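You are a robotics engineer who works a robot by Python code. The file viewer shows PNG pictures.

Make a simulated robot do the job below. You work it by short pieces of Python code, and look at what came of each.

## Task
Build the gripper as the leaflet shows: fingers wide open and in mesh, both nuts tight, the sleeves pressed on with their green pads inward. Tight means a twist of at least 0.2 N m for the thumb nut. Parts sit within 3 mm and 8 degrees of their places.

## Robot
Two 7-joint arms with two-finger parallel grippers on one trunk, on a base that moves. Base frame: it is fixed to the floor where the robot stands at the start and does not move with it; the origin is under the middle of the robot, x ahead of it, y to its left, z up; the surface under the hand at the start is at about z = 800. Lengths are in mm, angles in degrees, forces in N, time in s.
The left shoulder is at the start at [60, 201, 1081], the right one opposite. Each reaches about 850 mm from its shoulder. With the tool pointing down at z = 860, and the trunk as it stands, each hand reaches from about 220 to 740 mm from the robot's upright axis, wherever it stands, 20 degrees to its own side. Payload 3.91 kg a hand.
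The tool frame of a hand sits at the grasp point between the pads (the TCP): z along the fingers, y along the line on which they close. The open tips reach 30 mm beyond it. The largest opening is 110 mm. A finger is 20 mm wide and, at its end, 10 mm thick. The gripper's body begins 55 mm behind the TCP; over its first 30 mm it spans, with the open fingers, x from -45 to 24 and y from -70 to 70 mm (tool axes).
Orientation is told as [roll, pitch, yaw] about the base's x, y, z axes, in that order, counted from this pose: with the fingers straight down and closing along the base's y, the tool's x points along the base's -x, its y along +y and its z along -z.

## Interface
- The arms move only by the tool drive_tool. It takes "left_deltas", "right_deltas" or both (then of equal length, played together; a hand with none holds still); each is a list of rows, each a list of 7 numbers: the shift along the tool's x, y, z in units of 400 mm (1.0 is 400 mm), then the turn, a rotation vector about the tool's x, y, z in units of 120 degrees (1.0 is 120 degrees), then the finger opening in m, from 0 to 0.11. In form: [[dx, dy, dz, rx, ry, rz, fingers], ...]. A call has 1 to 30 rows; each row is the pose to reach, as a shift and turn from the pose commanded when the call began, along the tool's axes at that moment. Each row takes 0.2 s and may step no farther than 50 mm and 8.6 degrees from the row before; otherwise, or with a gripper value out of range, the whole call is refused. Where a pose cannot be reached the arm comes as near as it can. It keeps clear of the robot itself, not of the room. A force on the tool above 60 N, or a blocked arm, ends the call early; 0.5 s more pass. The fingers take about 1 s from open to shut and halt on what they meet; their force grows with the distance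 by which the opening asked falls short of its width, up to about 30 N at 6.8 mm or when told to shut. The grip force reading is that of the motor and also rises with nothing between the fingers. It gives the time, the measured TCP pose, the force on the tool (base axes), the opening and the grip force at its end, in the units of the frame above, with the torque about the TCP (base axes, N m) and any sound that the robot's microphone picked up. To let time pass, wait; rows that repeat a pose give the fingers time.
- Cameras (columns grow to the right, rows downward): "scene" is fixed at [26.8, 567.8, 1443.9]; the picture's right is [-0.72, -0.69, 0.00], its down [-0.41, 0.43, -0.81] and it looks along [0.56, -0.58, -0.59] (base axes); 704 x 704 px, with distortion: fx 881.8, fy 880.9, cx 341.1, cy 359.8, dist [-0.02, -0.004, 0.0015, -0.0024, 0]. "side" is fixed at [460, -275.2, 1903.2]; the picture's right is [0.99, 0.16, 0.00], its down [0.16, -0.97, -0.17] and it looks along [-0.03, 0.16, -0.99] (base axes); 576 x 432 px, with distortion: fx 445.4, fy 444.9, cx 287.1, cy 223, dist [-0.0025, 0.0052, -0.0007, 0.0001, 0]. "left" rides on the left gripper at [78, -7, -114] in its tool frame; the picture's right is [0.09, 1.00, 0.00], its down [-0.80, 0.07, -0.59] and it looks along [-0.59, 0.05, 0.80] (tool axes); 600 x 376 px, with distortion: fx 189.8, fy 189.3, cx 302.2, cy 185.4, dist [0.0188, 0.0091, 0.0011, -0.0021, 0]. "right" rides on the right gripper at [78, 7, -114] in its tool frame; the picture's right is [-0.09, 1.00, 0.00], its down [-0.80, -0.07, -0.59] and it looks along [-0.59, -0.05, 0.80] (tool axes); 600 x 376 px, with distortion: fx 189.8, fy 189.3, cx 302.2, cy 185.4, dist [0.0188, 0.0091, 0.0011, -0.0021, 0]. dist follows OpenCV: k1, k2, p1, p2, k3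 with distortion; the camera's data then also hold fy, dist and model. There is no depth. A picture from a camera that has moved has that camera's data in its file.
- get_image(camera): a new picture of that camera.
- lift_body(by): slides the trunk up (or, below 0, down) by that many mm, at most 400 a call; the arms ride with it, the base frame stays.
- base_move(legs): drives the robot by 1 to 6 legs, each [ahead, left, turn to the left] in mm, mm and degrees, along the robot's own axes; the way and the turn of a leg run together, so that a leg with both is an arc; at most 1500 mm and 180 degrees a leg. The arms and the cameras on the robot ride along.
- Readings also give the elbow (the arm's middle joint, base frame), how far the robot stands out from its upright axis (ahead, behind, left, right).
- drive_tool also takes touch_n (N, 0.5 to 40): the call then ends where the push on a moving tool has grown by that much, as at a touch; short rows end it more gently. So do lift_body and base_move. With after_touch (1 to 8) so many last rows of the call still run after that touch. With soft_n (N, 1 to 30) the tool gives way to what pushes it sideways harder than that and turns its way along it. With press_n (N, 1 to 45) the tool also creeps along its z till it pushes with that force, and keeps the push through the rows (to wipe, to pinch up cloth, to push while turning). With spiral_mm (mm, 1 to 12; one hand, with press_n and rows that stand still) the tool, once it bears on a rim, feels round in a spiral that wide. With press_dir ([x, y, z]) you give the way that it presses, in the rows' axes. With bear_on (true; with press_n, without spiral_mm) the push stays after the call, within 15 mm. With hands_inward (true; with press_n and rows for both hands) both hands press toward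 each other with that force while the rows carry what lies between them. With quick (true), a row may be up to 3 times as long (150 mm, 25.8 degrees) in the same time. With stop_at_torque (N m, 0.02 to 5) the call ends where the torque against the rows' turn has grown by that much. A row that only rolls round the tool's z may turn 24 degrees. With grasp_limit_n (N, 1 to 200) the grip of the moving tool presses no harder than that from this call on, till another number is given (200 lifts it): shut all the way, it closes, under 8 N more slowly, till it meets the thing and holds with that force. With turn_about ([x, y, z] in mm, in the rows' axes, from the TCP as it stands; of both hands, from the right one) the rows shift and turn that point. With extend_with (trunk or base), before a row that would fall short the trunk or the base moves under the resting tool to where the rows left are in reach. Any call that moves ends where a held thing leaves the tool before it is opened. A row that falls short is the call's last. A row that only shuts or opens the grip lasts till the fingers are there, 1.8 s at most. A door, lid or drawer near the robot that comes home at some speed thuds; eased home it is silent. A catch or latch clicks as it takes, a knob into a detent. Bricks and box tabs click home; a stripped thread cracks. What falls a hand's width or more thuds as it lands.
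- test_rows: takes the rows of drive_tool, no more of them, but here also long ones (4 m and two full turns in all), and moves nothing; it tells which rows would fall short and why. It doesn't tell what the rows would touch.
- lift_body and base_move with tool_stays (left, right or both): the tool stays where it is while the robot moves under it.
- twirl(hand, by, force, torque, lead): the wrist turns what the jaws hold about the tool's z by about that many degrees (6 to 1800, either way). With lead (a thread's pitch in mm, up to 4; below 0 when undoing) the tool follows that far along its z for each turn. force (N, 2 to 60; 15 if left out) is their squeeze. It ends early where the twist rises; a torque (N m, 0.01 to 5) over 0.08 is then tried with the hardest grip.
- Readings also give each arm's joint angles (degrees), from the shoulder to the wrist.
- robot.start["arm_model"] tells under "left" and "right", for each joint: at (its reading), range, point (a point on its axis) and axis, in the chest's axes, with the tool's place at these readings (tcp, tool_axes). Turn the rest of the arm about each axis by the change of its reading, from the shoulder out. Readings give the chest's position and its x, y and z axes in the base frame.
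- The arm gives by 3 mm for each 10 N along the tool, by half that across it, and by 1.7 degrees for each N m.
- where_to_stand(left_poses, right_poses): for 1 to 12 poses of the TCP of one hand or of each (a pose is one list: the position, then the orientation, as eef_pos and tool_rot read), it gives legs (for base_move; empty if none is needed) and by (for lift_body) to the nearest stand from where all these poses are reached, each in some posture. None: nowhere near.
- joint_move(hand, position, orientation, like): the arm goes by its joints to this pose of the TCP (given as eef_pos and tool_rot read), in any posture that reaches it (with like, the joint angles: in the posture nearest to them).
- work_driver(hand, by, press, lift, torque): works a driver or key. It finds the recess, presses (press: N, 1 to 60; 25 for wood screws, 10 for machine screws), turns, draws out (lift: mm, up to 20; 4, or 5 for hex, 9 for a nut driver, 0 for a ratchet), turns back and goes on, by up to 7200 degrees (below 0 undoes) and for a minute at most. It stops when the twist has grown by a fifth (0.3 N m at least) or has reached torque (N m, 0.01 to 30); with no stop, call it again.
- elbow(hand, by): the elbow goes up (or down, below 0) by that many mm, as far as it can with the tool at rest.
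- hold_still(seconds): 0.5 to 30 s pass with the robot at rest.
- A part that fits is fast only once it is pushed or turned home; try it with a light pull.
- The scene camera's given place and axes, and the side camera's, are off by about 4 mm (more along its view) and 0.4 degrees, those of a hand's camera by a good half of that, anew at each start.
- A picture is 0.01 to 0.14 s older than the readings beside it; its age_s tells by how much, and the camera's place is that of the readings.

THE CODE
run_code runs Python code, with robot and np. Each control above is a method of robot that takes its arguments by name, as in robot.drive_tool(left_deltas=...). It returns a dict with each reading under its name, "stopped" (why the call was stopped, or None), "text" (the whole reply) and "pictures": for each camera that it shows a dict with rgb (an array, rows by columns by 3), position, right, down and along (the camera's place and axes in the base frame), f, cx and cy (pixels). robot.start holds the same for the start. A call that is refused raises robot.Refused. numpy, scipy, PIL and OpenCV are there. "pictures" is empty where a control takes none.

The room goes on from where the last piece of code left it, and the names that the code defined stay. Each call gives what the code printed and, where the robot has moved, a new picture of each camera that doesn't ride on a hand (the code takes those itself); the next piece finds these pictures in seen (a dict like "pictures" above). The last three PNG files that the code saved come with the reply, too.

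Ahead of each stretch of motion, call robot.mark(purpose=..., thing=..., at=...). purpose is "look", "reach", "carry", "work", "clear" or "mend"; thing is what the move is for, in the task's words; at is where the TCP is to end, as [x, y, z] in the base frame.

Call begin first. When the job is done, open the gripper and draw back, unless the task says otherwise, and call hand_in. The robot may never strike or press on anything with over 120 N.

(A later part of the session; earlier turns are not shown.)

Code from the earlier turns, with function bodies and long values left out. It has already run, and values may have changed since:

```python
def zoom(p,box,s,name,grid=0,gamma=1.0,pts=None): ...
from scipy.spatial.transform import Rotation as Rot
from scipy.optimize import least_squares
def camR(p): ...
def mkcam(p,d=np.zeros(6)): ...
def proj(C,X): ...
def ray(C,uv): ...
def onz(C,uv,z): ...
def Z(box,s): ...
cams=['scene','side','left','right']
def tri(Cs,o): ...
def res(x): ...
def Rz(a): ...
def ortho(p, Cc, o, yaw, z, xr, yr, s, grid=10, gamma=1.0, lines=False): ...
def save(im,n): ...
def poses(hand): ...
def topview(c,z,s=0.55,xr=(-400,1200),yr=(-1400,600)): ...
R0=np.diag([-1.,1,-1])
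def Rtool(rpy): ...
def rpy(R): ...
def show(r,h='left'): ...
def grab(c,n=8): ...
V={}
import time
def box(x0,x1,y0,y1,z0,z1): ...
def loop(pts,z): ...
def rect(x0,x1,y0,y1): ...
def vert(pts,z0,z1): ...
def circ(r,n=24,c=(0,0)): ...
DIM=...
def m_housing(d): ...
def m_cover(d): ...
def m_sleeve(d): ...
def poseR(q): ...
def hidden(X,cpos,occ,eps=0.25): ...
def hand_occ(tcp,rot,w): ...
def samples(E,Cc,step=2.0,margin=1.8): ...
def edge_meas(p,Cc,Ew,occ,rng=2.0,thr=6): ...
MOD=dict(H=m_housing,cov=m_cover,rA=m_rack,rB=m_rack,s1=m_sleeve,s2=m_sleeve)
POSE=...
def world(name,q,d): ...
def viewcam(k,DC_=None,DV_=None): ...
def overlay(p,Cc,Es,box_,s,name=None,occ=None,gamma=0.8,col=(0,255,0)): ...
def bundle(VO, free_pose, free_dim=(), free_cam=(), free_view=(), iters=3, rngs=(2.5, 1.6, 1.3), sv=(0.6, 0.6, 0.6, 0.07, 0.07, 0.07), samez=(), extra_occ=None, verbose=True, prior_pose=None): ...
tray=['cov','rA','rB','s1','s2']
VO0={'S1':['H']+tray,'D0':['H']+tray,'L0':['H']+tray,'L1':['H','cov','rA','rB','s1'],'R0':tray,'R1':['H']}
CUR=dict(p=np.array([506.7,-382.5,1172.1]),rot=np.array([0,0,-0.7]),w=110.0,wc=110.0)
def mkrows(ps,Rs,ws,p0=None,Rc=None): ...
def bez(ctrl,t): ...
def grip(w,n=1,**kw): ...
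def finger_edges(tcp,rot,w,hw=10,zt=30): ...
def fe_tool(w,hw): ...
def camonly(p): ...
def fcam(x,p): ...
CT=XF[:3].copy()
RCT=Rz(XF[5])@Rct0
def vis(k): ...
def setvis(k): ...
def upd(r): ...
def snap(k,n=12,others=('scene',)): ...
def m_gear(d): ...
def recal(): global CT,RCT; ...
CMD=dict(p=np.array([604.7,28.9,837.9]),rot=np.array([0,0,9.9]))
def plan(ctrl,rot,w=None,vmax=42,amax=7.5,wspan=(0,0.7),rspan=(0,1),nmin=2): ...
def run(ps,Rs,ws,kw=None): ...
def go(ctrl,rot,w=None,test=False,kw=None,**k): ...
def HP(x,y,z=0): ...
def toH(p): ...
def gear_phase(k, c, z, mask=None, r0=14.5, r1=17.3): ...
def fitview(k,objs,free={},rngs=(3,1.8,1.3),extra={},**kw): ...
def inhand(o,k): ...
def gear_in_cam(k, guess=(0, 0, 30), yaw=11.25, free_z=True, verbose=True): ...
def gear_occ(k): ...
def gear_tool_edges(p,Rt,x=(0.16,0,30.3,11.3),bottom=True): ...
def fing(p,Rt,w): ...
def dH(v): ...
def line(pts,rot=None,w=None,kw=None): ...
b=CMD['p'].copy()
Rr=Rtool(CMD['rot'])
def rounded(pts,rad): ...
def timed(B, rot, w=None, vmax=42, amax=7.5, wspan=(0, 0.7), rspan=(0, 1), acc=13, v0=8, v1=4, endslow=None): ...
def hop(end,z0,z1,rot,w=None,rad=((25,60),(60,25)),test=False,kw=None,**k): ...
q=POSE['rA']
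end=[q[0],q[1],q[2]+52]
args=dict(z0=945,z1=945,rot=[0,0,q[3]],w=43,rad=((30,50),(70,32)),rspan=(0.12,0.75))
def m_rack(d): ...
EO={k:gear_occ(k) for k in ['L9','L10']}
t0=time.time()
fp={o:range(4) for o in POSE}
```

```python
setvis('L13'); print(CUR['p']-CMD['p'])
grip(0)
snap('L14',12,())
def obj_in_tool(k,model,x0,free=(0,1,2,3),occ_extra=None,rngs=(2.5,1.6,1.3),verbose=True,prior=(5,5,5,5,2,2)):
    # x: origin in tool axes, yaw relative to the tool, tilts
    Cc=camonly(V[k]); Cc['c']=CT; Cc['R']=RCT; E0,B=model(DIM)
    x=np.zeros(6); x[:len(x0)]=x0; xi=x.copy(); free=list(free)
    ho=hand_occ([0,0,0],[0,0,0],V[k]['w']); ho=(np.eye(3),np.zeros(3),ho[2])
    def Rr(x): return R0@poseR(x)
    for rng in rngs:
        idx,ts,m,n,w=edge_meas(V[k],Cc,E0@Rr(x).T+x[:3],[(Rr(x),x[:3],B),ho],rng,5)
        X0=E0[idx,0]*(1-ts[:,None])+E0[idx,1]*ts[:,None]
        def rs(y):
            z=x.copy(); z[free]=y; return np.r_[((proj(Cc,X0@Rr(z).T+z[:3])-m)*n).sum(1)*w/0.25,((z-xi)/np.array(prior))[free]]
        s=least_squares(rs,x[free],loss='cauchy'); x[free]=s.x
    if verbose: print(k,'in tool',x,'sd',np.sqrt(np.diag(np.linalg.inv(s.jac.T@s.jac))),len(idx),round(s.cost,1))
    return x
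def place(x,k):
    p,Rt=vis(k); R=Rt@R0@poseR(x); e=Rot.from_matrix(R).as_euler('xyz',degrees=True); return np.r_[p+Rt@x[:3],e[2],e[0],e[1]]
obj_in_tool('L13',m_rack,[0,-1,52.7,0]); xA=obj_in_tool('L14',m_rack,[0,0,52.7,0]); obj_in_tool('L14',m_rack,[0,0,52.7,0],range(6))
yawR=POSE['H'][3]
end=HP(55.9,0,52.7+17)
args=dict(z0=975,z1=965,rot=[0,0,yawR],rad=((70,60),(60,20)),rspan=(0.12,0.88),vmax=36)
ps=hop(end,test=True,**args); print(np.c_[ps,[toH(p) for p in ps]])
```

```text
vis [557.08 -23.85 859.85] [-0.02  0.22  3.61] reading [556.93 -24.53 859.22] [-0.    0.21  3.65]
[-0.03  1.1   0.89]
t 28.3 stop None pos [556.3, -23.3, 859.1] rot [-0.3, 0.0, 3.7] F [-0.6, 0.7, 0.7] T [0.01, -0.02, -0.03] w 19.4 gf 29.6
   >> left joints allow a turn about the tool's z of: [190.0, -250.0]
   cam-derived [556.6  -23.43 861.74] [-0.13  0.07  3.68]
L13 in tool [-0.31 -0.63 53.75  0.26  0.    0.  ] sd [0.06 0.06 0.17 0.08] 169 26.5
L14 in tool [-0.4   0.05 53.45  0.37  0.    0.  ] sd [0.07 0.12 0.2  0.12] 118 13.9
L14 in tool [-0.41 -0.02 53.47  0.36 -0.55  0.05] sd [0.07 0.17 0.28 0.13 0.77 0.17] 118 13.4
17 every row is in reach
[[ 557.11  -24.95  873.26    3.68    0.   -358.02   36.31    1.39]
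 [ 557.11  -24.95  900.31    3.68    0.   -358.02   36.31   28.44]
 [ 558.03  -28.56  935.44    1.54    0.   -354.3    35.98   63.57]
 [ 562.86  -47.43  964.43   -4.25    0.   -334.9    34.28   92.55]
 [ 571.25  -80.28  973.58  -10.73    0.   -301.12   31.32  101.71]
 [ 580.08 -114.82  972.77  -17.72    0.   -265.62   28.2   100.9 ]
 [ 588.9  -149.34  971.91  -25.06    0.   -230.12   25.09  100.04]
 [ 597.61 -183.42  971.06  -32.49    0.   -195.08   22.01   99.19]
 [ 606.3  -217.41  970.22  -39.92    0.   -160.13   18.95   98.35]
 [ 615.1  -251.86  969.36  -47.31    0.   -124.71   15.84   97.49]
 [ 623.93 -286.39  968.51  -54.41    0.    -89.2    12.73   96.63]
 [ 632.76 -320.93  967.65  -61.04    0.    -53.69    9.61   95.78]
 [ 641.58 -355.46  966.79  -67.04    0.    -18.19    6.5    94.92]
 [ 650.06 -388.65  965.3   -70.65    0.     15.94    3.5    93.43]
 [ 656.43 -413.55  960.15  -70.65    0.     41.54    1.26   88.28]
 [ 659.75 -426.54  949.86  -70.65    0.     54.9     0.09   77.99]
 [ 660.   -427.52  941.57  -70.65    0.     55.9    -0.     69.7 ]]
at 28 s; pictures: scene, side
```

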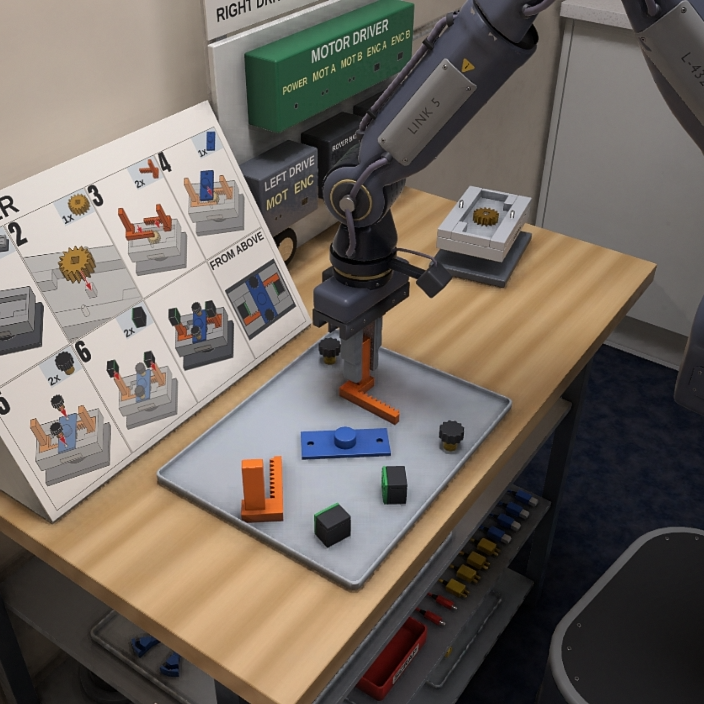

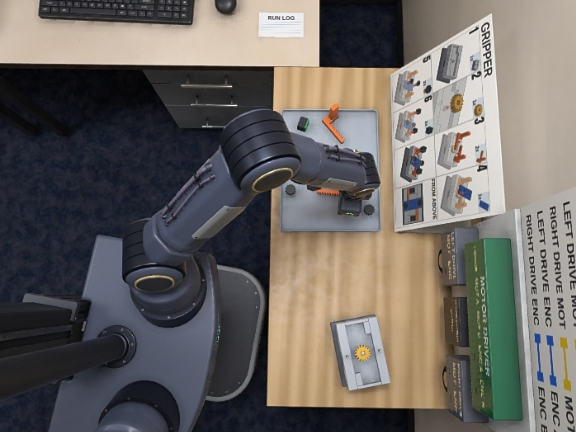

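```python
robot.mark(purpose='carry',thing='first finger (rack)',at=[660,-427,910])
end=HP(55.6,0,53.2+7)
hop(end,z0=970,z1=962,rot=[0,0,yawR-0.3],rad=((70,60),(55,20)),rspan=(0.12,0.85),vmax=36,endslow=(6,4),v1=2)
snap('L15',16,('scene',))
def heldocc(k,model,x):
    p=V[k]; Rt=Rtool(p['rot']); return [(Rt@R0@poseR(x),p['tcp']+Rt@x[:3],[b+np.array([[-1.5]*3,[1.5]*3]) for b in model(DIM)[1]])]
def check(k,model,x,objs=('H','g'),box_=(190,10,430,215),s=7,free=(0,1,2,3)):
    x=obj_in_tool(k,model,x,free)
    fitview(k,list(objs),extra_occ={k:heldocc(k,model,x)})
    q=place(x,k); print('PART in housing frame',toH(q),'yaw',(q[3]-POSE['H'][3]+180)%360-180,'tilt',q[4:],'| CMD in H',toH(CMD['p']),'tcp in H',toH(CUR['p']))
    E,B=model(DIM); R=poseR(q); Ws=[world(o,POSE[o],DIM) for o in objs]
    overlay(V[k],viewcam(k),[w[0] for w in Ws]+[E@R.T+q[:3]],box_,s,'a.png',[w[1] for w in Ws]+[(R,q[:3],B),hand_occ(V[k]['tcp'],V[k]['rot'],V[k]['w'])])
    return x,q
xA,q=check('L15',m_rack,xA)
```

```text
t 33.3 stop None pos [660.5, -426.9, 929.8] rot [-0.1, -0.1, -71.3] F [0.2, -0.1, -0.7] T [-0.03, -0.02, 0.04] w 19.4 gf 30.3
   >> left joints allow a turn about the tool's z of: [160.0, -260.0]
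   cam-derived [ 661.2  -425.95  931.93] [ -0.15  -0.15 -71.11]
   err vs cmd [ 1.3   1.28 -0.14] [-0.15 -0.15 -0.16]
L15 in tool [-0.47  0.12 53.72  0.41  0.    0.  ] sd [0.07 0.1  0.17 0.11] 125 13.8
{'L15:H': (312, 0.12), 'L15:g': (90, 0.09)}
L15 [-1.38  0.42  0.49  0.   -0.14  0.04]
vis [ 659.9  -427.22  931.79] [ -0.24  -0.16 -71.23] reading [ 661.2  -425.95  931.93] [ -0.15  -0.15 -71.11]
   err vs cmd [ 0.01  0.01 -0.28] [-0.24 -0.16 -0.28]
PART in housing frame [56.2 -0.1  6.2] yaw -0.16699828275369555 tilt [-0.24 -0.15] | CMD in H [55.6  0.  60.2] tcp in H [55.59  0.01 59.92]
at 33 s; pictures: scene, side, a.png
```

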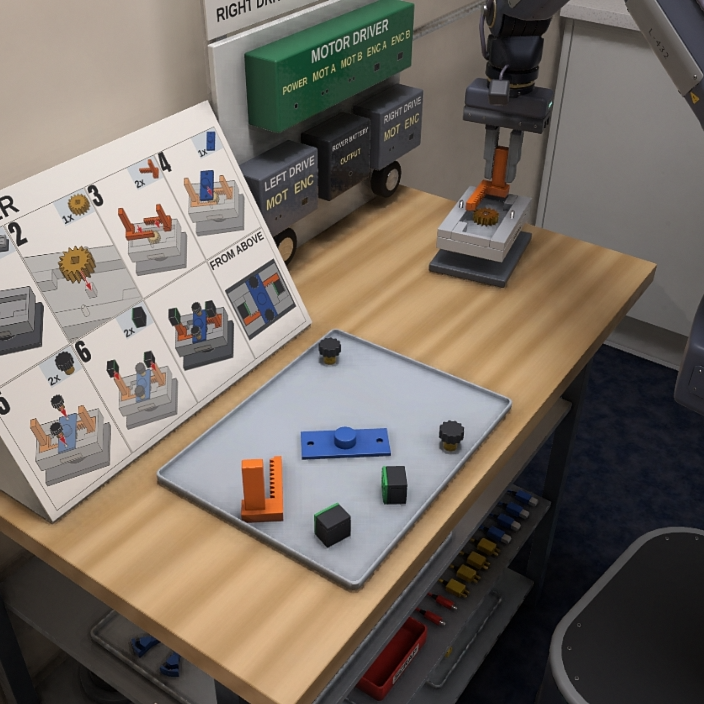

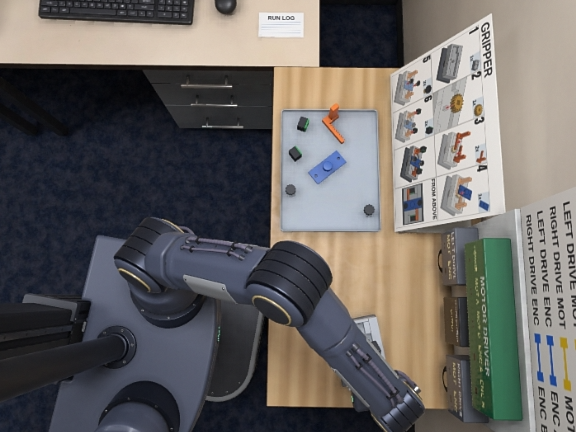

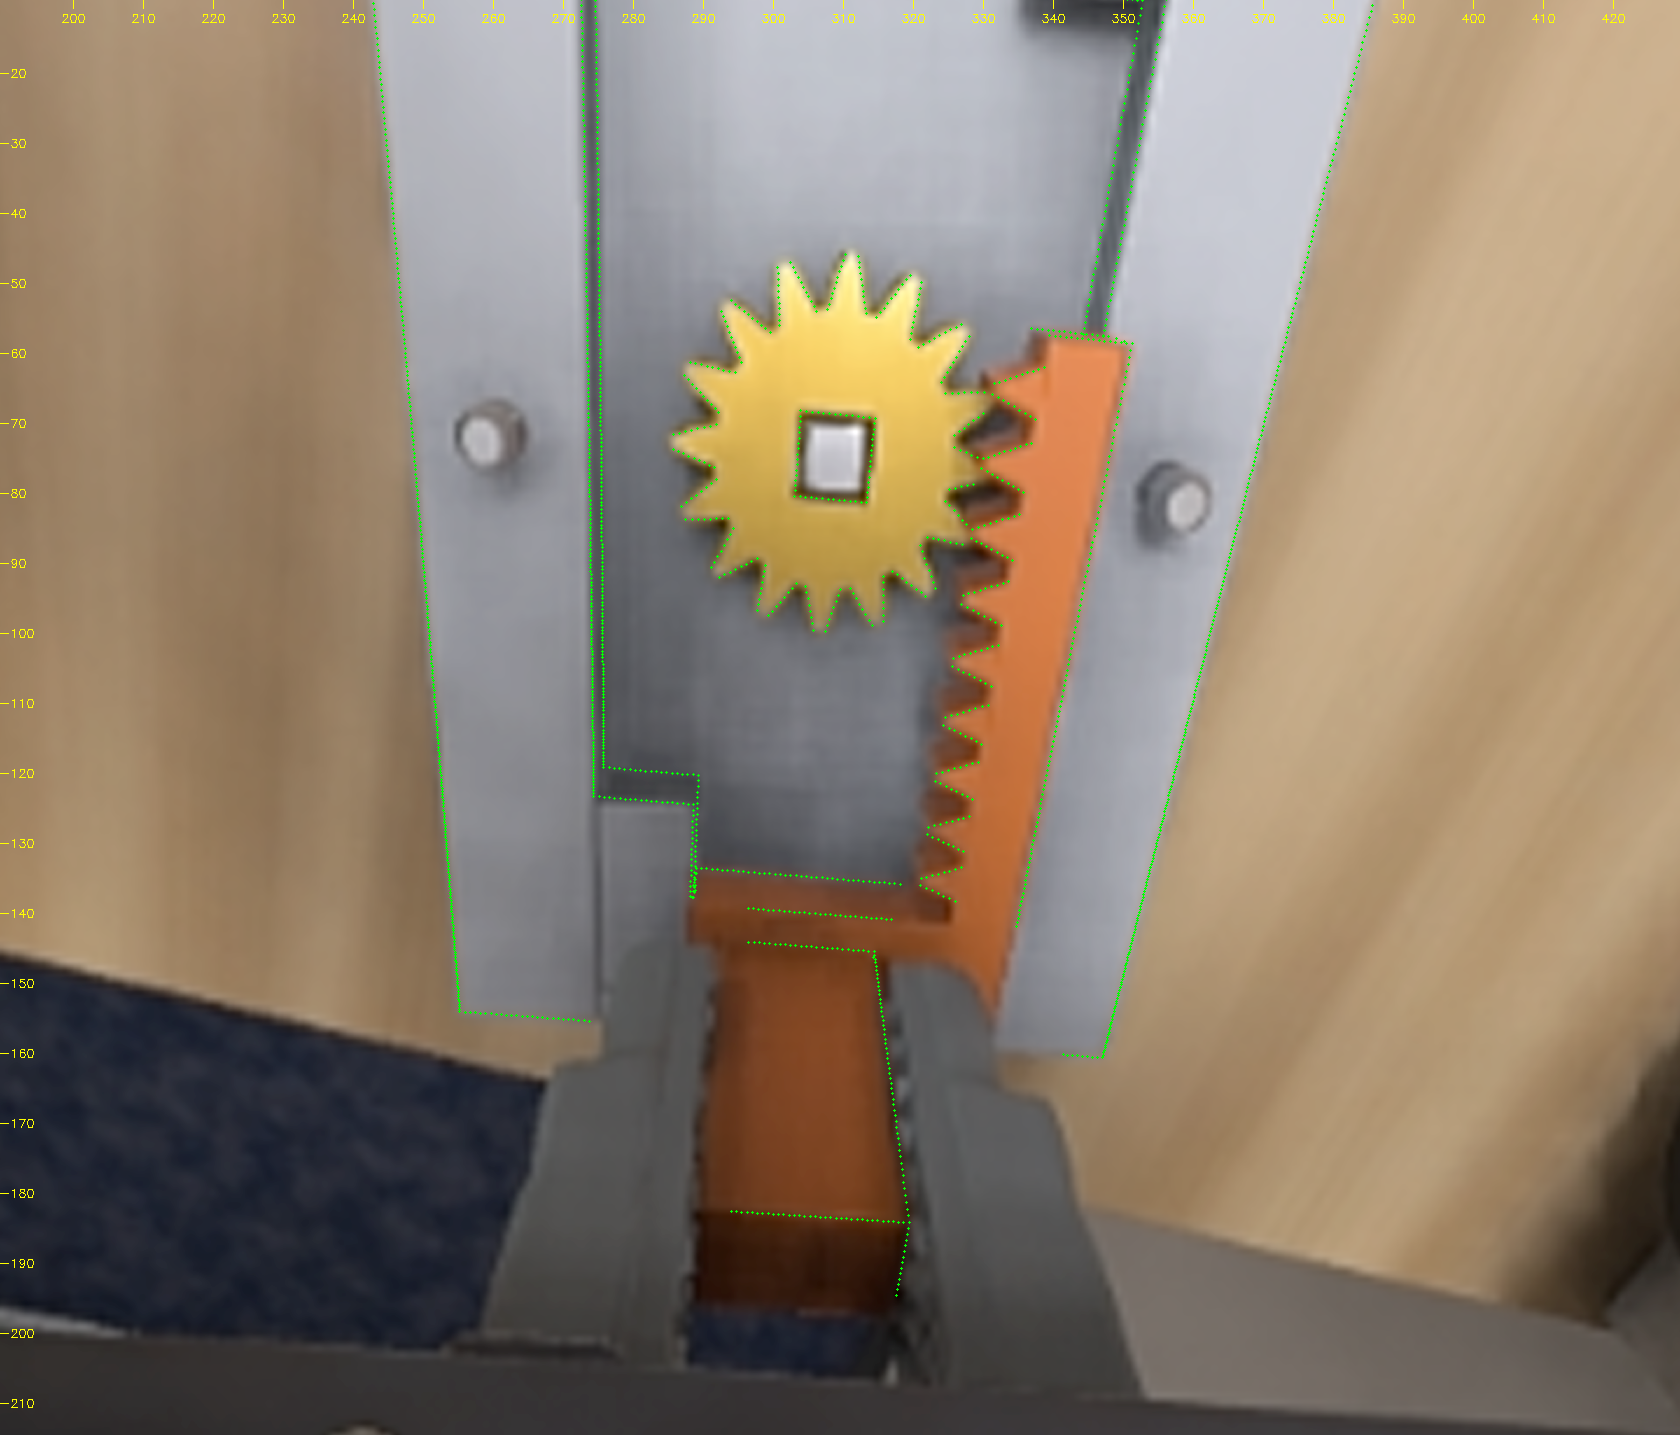

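```python
b=CMD['p']+dH([-0.25,0.05,0])
line([b+[0,0,-z] for z in [1.5,3.5,5,6.2,7.5,9,11,13,15,17,18.2,19]],rot=CMD['rot']+[0.1,0.1,0.1],kw=dict(touch_n=4))
snap('L16',16,('scene',))
xA,q=check('L16',m_rack,xA)
```

```text
t 36.0 stop None pos [658.9, -425.8, 911.0] rot [0.3, 0.1, -71.2] F [0.9, 0.4, 0.7] T [-0.08, 0.04, -0.04] w 19.4 gf 29.9
   >> left joints allow a turn about the tool's z of: [160.0, -260.0]
   cam-derived [ 659.6  -426.39  913.48] [  0.22   0.07 -71.24]
   err vs cmd [-0.27  0.59  0.41] [ 0.12 -0.03 -0.39]
L16 in tool [-0.74  1.33 54.06  0.71  0.    0.  ] sd [0.09 0.11 0.2  0.11] 131 30.7
{'L16:H': (378, 0.12), 'L16:g': (91, 0.54)}
L16 [-0.34  0.25 -0.86  0.04 -0.06  0.04]
vis [ 659.02 -426.23  914.28] [  0.19   0.1  -71.31] reading [ 659.6  -426.39  913.48] [  0.22   0.07 -71.24]
   err vs cmd [-0.85  0.75  1.21] [ 0.09  0.   -0.45]
PART in housing frame [ 55.02   1.01 -11.65] yaw 0.057860151457134634 tilt [0.2 0.1] | CMD in H [55.35  0.05 41.2 ] tcp in H [54.36 -0.5  42.41]
at 36 s; pictures: scene, side, a.png
```

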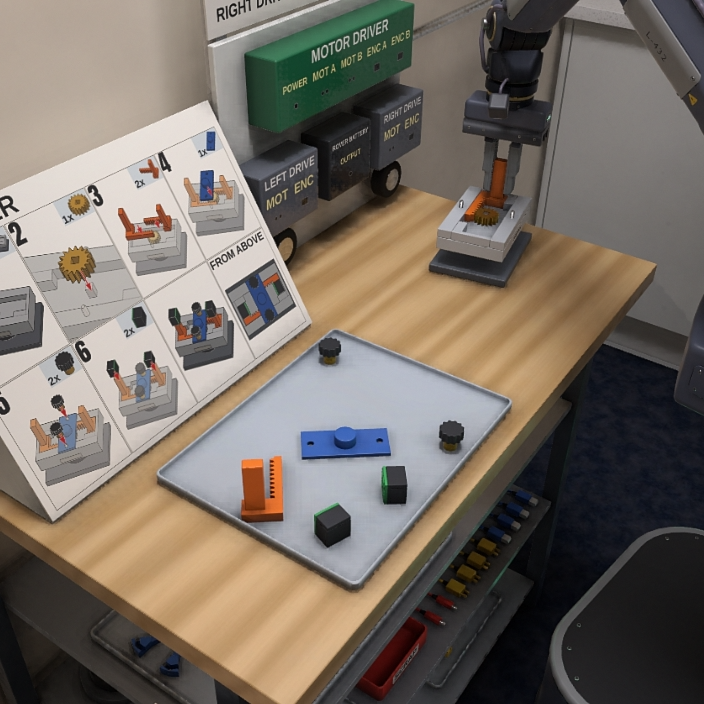

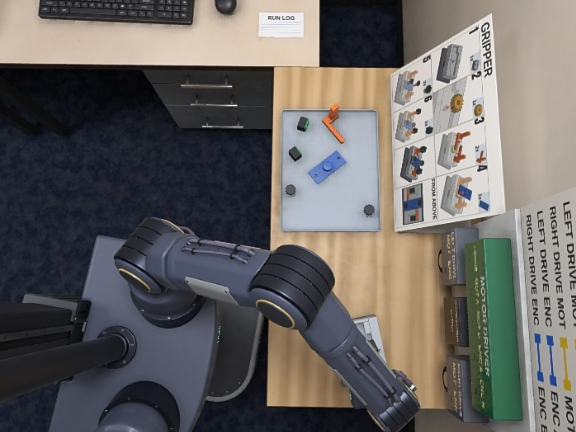

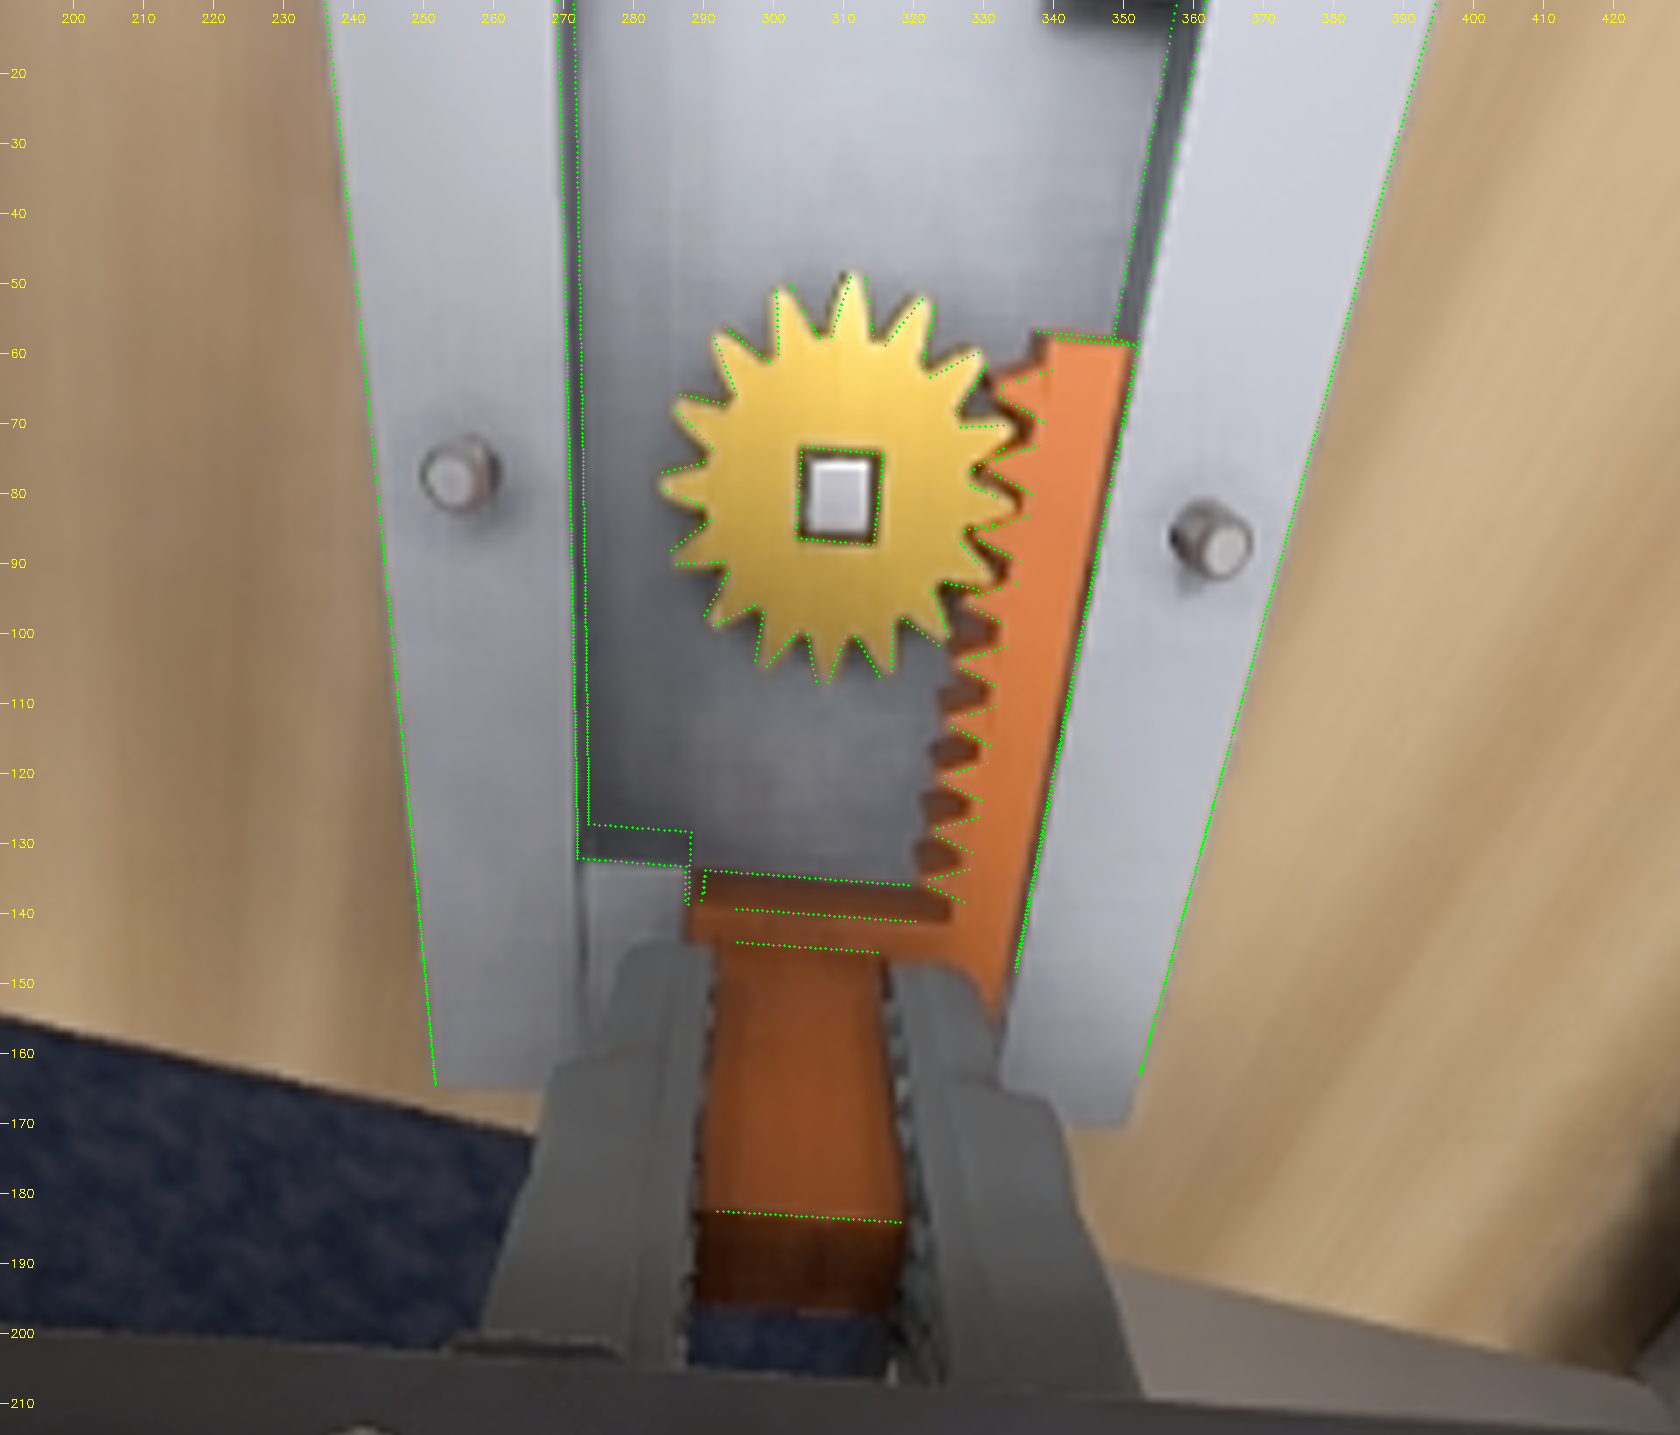

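```python
robot.mark(purpose='clear',thing='first finger (rack)',at=[660,-427,965])
b=CMD['p']+dH([0.7,0.1,0]); Rr=Rtool(CMD['rot'])
run([b]*3,[Rr]*3,[0,34,34])
snap('L17',12,('scene',))
POSE['rA0']=POSE['rA'].copy(); MOD['rA0']=m_rack
for k in VO0: VO0[k]=[('rA0' if o=='rA' else o) for o in VO0[k]]
POSE['rA']=np.r_[HP(56,0,-11.9),POSE['H'][3]]
fitview('L17',['H','g','rA'],{'rA':[0,1,3],'g':[3]},rngs=(1.5,1.2,1.0)); print(toH(POSE['rA']),POSE['rA'][3]-POSE['H'][3],'gear',POSE['g'][3]-POSE['H'][3]-90)
Ws=[world(o,POSE[o],DIM) for o in ['H','g','rA']]
overlay(V['L17'],viewcam('L17'),[w[0] for w in Ws],(220,30,400,215),8,'a.png',[w[1] for w in Ws])
q=POSE['rB']; end=[q[0],q[1],q[2]+52]
args=dict(z0=992,z1=945,rot=[0,0,q[3]-90],w=36,rad=((28,50),(70,32)),rspan=(0.1,0.85))
ps=hop(end,test=True,**args); print(ps)
```

```text
t 37.1 stop None pos [658.0, -428.2, 911.4] rot [0.2, 0.1, -71.2] F [0.0, 0.3, -1.0] T [0.0, -0.02, 0.0] w 34.3 gf 0.0
   >> left joints allow a turn about the tool's z of: [160.0, -260.0]
   cam-derived [ 657.79 -425.61  913.47] [  0.06   0.06 -71.26]
   err vs cmd [-2.4  2.   0.4] [-0.04 -0.04 -0.41]
{'L17:H': (415, 0.14), 'L17:g': (95, 0.1), 'L17:rA': (73, 0.17)}
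rA [ 661.28 -429.05  859.97  -71.03] sd [0.25 0.15 0.36]
g [ 641.35 -374.71  860.     20.85] sd [0.2]
L17 [ 0.13  1.04  0.92 -0.01 -0.01  0.03]
vis [ 658.45 -426.84  913.36] [  0.07   0.06 -71.29] reading [ 657.79 -425.61  913.47] [  0.06   0.06 -71.26]
   err vs cmd [-1.73  0.77  0.29] [-0.03 -0.04 -0.44]
[ 57.77   0.7  -11.9 ] -0.3780276067593178 gear 1.5004253284937192
24 every row is in reach
[[ 660.19 -427.61  927.19  -70.85   34.05]
 [ 660.19 -427.61  953.84  -70.85   34.15]
 [ 656.25 -412.69  985.35  -70.62   34.29]
 [ 645.82 -373.2   987.88  -63.89   34.44]
 [ 635.55 -334.28  984.92  -56.56   34.59]
 [ 625.99 -298.09  982.18  -49.2    34.73]
 [ 616.96 -263.86  979.58  -41.83   34.86]
 [ 608.27 -230.97  977.09  -34.47   34.98]
 [ 599.83 -198.99  974.67  -27.11   35.11]
 [ 591.54 -167.58  972.29  -19.74   35.23]
 [ 583.32 -136.46  969.93  -12.38   35.34]
 [ 575.11 -105.36  967.57   -5.01   35.46]
 [ 566.84  -74.04  965.19    2.35   35.58]
 [ 558.44  -42.21  962.78    9.71   35.7 ]
 [ 549.82   -9.54  960.3    17.08   35.83]
 [ 540.87   24.36  957.73   24.44   35.96]
 [ 531.44   60.07  955.02   31.8    36.  ]
 [ 521.31   98.45  952.12   39.16   36.  ]
 [ 510.82  138.18  948.75   46.07   36.  ]
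 [ 500.8   176.13  937.88   47.65   36.  ]
 [ 496.53  192.29  909.98   47.65   36.  ]
 [ 496.53  192.29  884.12   47.65   36.  ]
 [ 496.53  192.29  867.03   47.65   36.  ]
 [ 496.53  192.29  858.72   47.65   36.  ]]
at 37 s; pictures: scene, side, a.png
```

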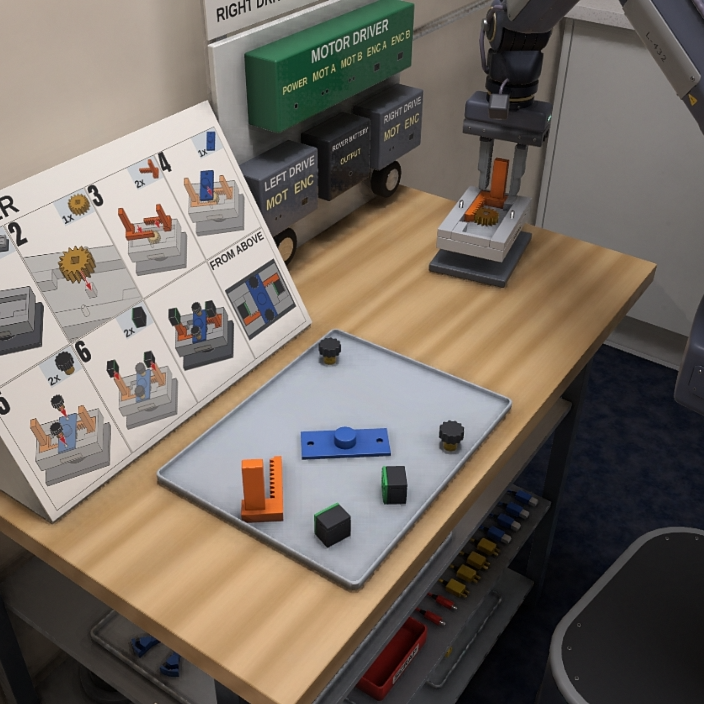

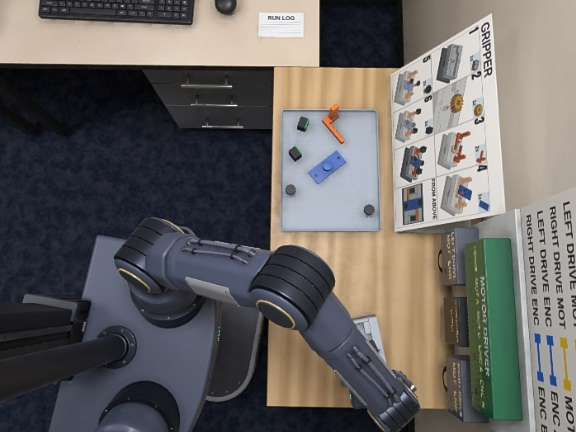

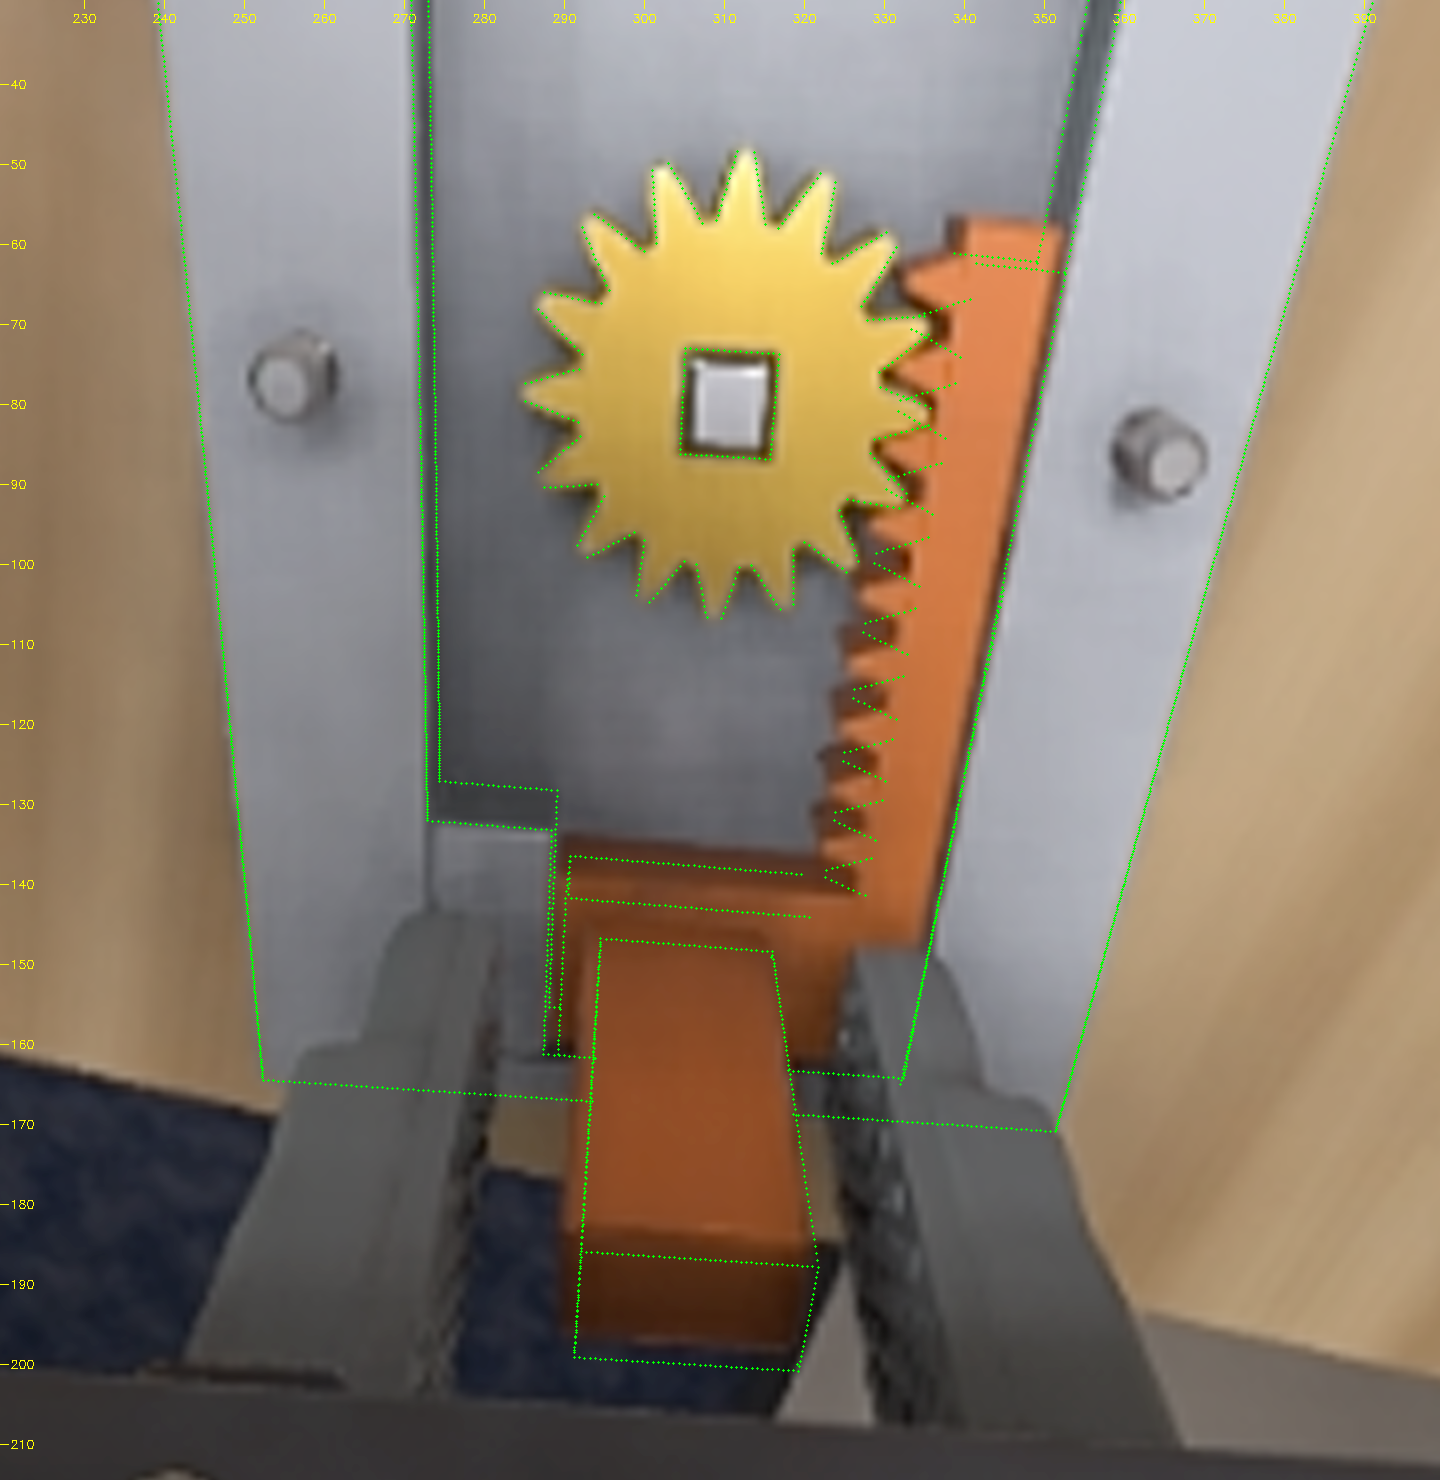

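```python
POSE['rA']=np.r_[HP(55.2,0,-11.9),POSE['H'][3]]
fitview('L17',['H','g','rA'],{'rA':[0,1,3],'g':[3]},rngs=(1.0,1.0)); print(toH(POSE['rA']),POSE['rA'][3]-POSE['H'][3],'gear',POSE['g'][3]-POSE['H'][3]-90)
robot.mark(purpose='reach',thing='second finger (rack)',at=[496,192,856])
hop(end,**args)
snap('L18',12,('scene',))
fitview('L18',['rB','cov','s1','s2']); inhand('rB','L18')
Ws=[world(o,POSE[o],DIM) for o in ['rB','cov','s1','s2']]
overlay(V['L18'],viewcam('L18'),[w[0] for w in Ws],(120,0,470,215),5,'a.png',[w[1] for w in Ws]);
```

```text
{'L17:H': (407, 0.14), 'L17:g': (95, 0.1), 'L17:rA': (150, 0.12)}
rA [ 659.37 -426.79  859.97  -70.67] sd [0.17 0.09 0.2 ]
g [ 641.35 -374.71  860.     20.86] sd [0.2]
L17 [ 0.05  1.03  0.92 -0.01  0.02  0.04]
vis [ 658.43 -426.84  913.35] [  0.1    0.06 -71.29] reading [ 657.79 -425.61  913.47] [  0.06   0.06 -71.26]
   err vs cmd [-1.76  0.76  0.28] [ 0.   -0.04 -0.44]
[ 55.01  -0.35 -11.9 ] -0.014690205556206593 gear 1.5080817307197378
t 43.0 stop None pos [495.5, 194.0, 856.3] rot [0.1, -0.1, 47.5] F [0.2, -0.4, 0.3] T [-0.01, 0.04, -0.03] w 35.3 gf 0.1
   >> left joints allow a turn about the tool's z of: [190.0, -210.0]
   cam-derived [497.3  191.83 859.98] [ 0.09 -0.32 47.57]
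   err vs cmd [ 0.77 -0.47  1.26] [ 0.09 -0.32 -0.08]
{'L18:rB': (192, 0.13), 'L18:cov': (221, 0.06), 'L18:s2': (96, 0.14)}
L18 [ 0.92 -0.06  1.02  0.06 -0.05  0.02]
vis [496.93 192.66 859.05] [ 0.06 -0.26 47.52] reading [497.3  191.83 859.98] [ 0.09 -0.32 47.57]
   err vs cmd [0.4  0.37 0.33] [ 0.06 -0.26 -0.13]
rB in tool [ 0.78 -0.01 52.32] yaw rel 90.12860040101813
at 43 s; pictures: scene, side, a.png
```

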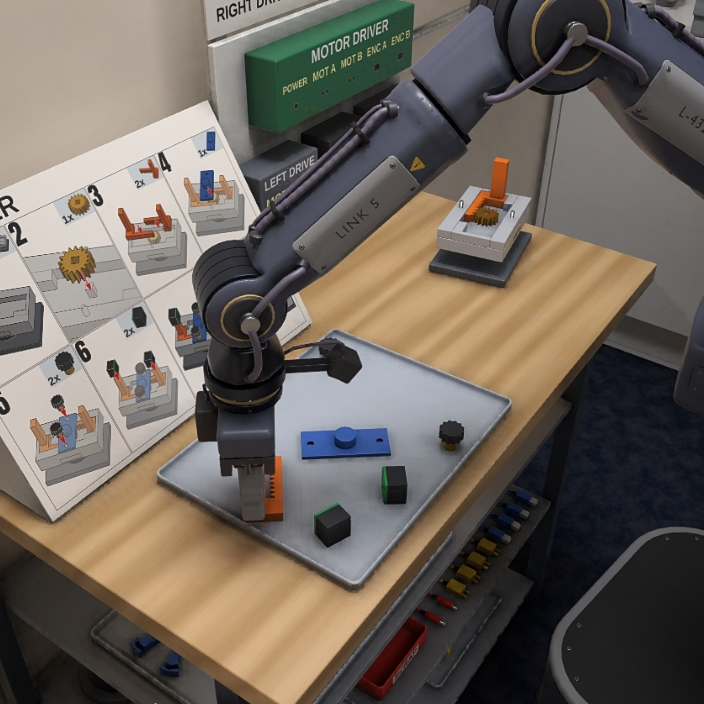

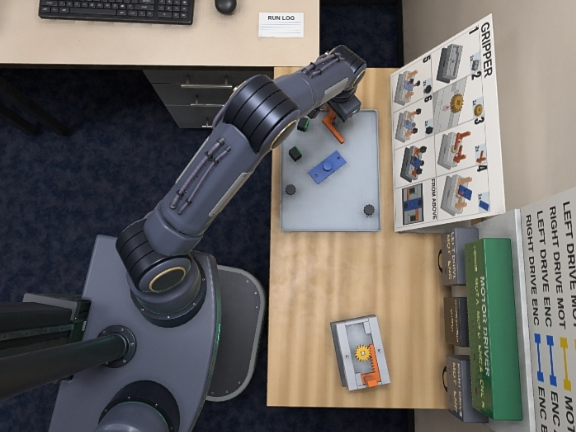

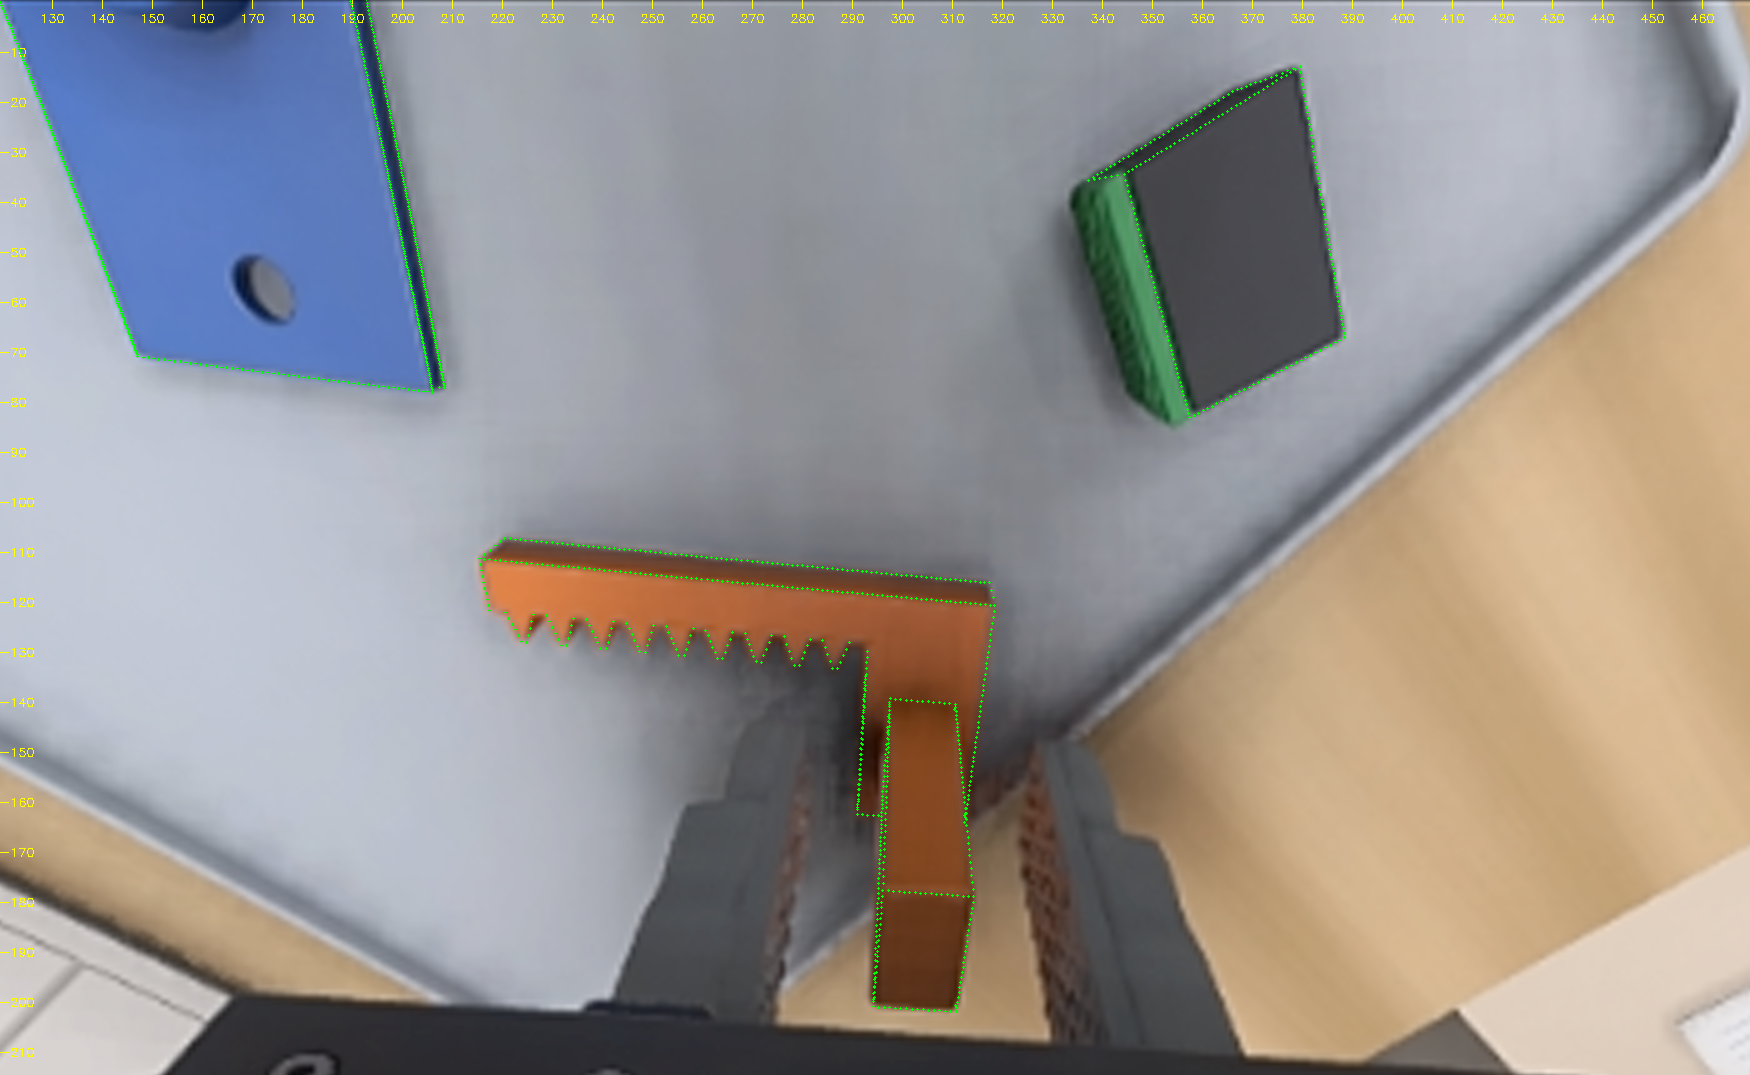

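```python
grip(0)
snap('L19',12,())
xB=obj_in_tool('L19',m_rack,[0.78,0,52.4,90.1])
assert 8<CUR['w']<14
robot.mark(purpose='carry',thing='second finger (rack)',at=[623,-322,909])
yawH=POSE['H'][3]+90; yw=yawH+90-xB[3]
end=HP(-55.45,0,7)-Rtool([0,0,yw])@xB[:3]; print(toH(end),yw)
hop(end,z0=935,z1=964,rot=[0,0,yw],rad=((50,70),(55,20)),rspan=(0.1,0.85),vmax=40,endslow=(6,4),v1=2)
snap('L20',16,('scene',))
xB,q=check('L20',m_rack,xB,objs=('H','g','rA'),box_=(130,70,370,215),s=7)
```

```text
t 44.0 stop None pos [495.6, 194.0, 856.3] rot [0.1, 0.0, 47.5] F [-0.1, 0.8, 0.2] T [-0.01, 0.03, -0.01] w 11.4 gf 29.8
   >> left joints allow a turn about the tool's z of: [190.0, -210.0]
   cam-derived [497.4  191.84 859.99] [ 0.1  -0.25 47.58]
L19 in tool [ 0.84 -0.06 52.62 90.2   0.    0.  ] sd [0.09 0.06 0.24 0.06] 158 17.3
[-55.5    0.84  59.62] 19.145041727787316
t 49.1 stop None pos [623.6, -322.1, 928.1] rot [-0.1, 0.0, 19.0] F [-0.5, 1.0, 0.2] T [0.02, 0.0, -0.04] w 11.4 gf 30.0
   >> left joints allow a turn about the tool's z of: [240.0, -190.0]
   cam-derived [ 624.15 -322.91  931.31] [-0.09 -0.13 18.95]
   err vs cmd [ 0.27 -0.78 -0.18] [-0.09 -0.13 -0.19]
L20 in tool [ 1.05  0.22 52.38 90.17  0.    0.  ] sd [0.1  0.08 0.23 0.08] 159 20.5
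{'L20:H': (400, 0.18), 'L20:g': (33, 0.24), 'L20:rA': (215, 0.23)}
L20 [ 1.03 -0.66 -0.21  0.07 -0.09 -0.06]
vis [ 623.09 -322.49  930.99] [-0.21 -0.07 18.95] reading [ 624.15 -322.91  931.31] [-0.09 -0.13 18.95]
   err vs cmd [-0.79 -0.36 -0.51] [-0.21 -0.07 -0.19]
PART in housing frame [-55.46  -1.01   6.74] yaw 179.77491359637565 tilt [-0.07  0.21] | CMD in H [-55.5    0.84  59.62] tcp in H [-55.42  -0.02  59.12]
at 49 s; pictures: scene, side, a.png
```

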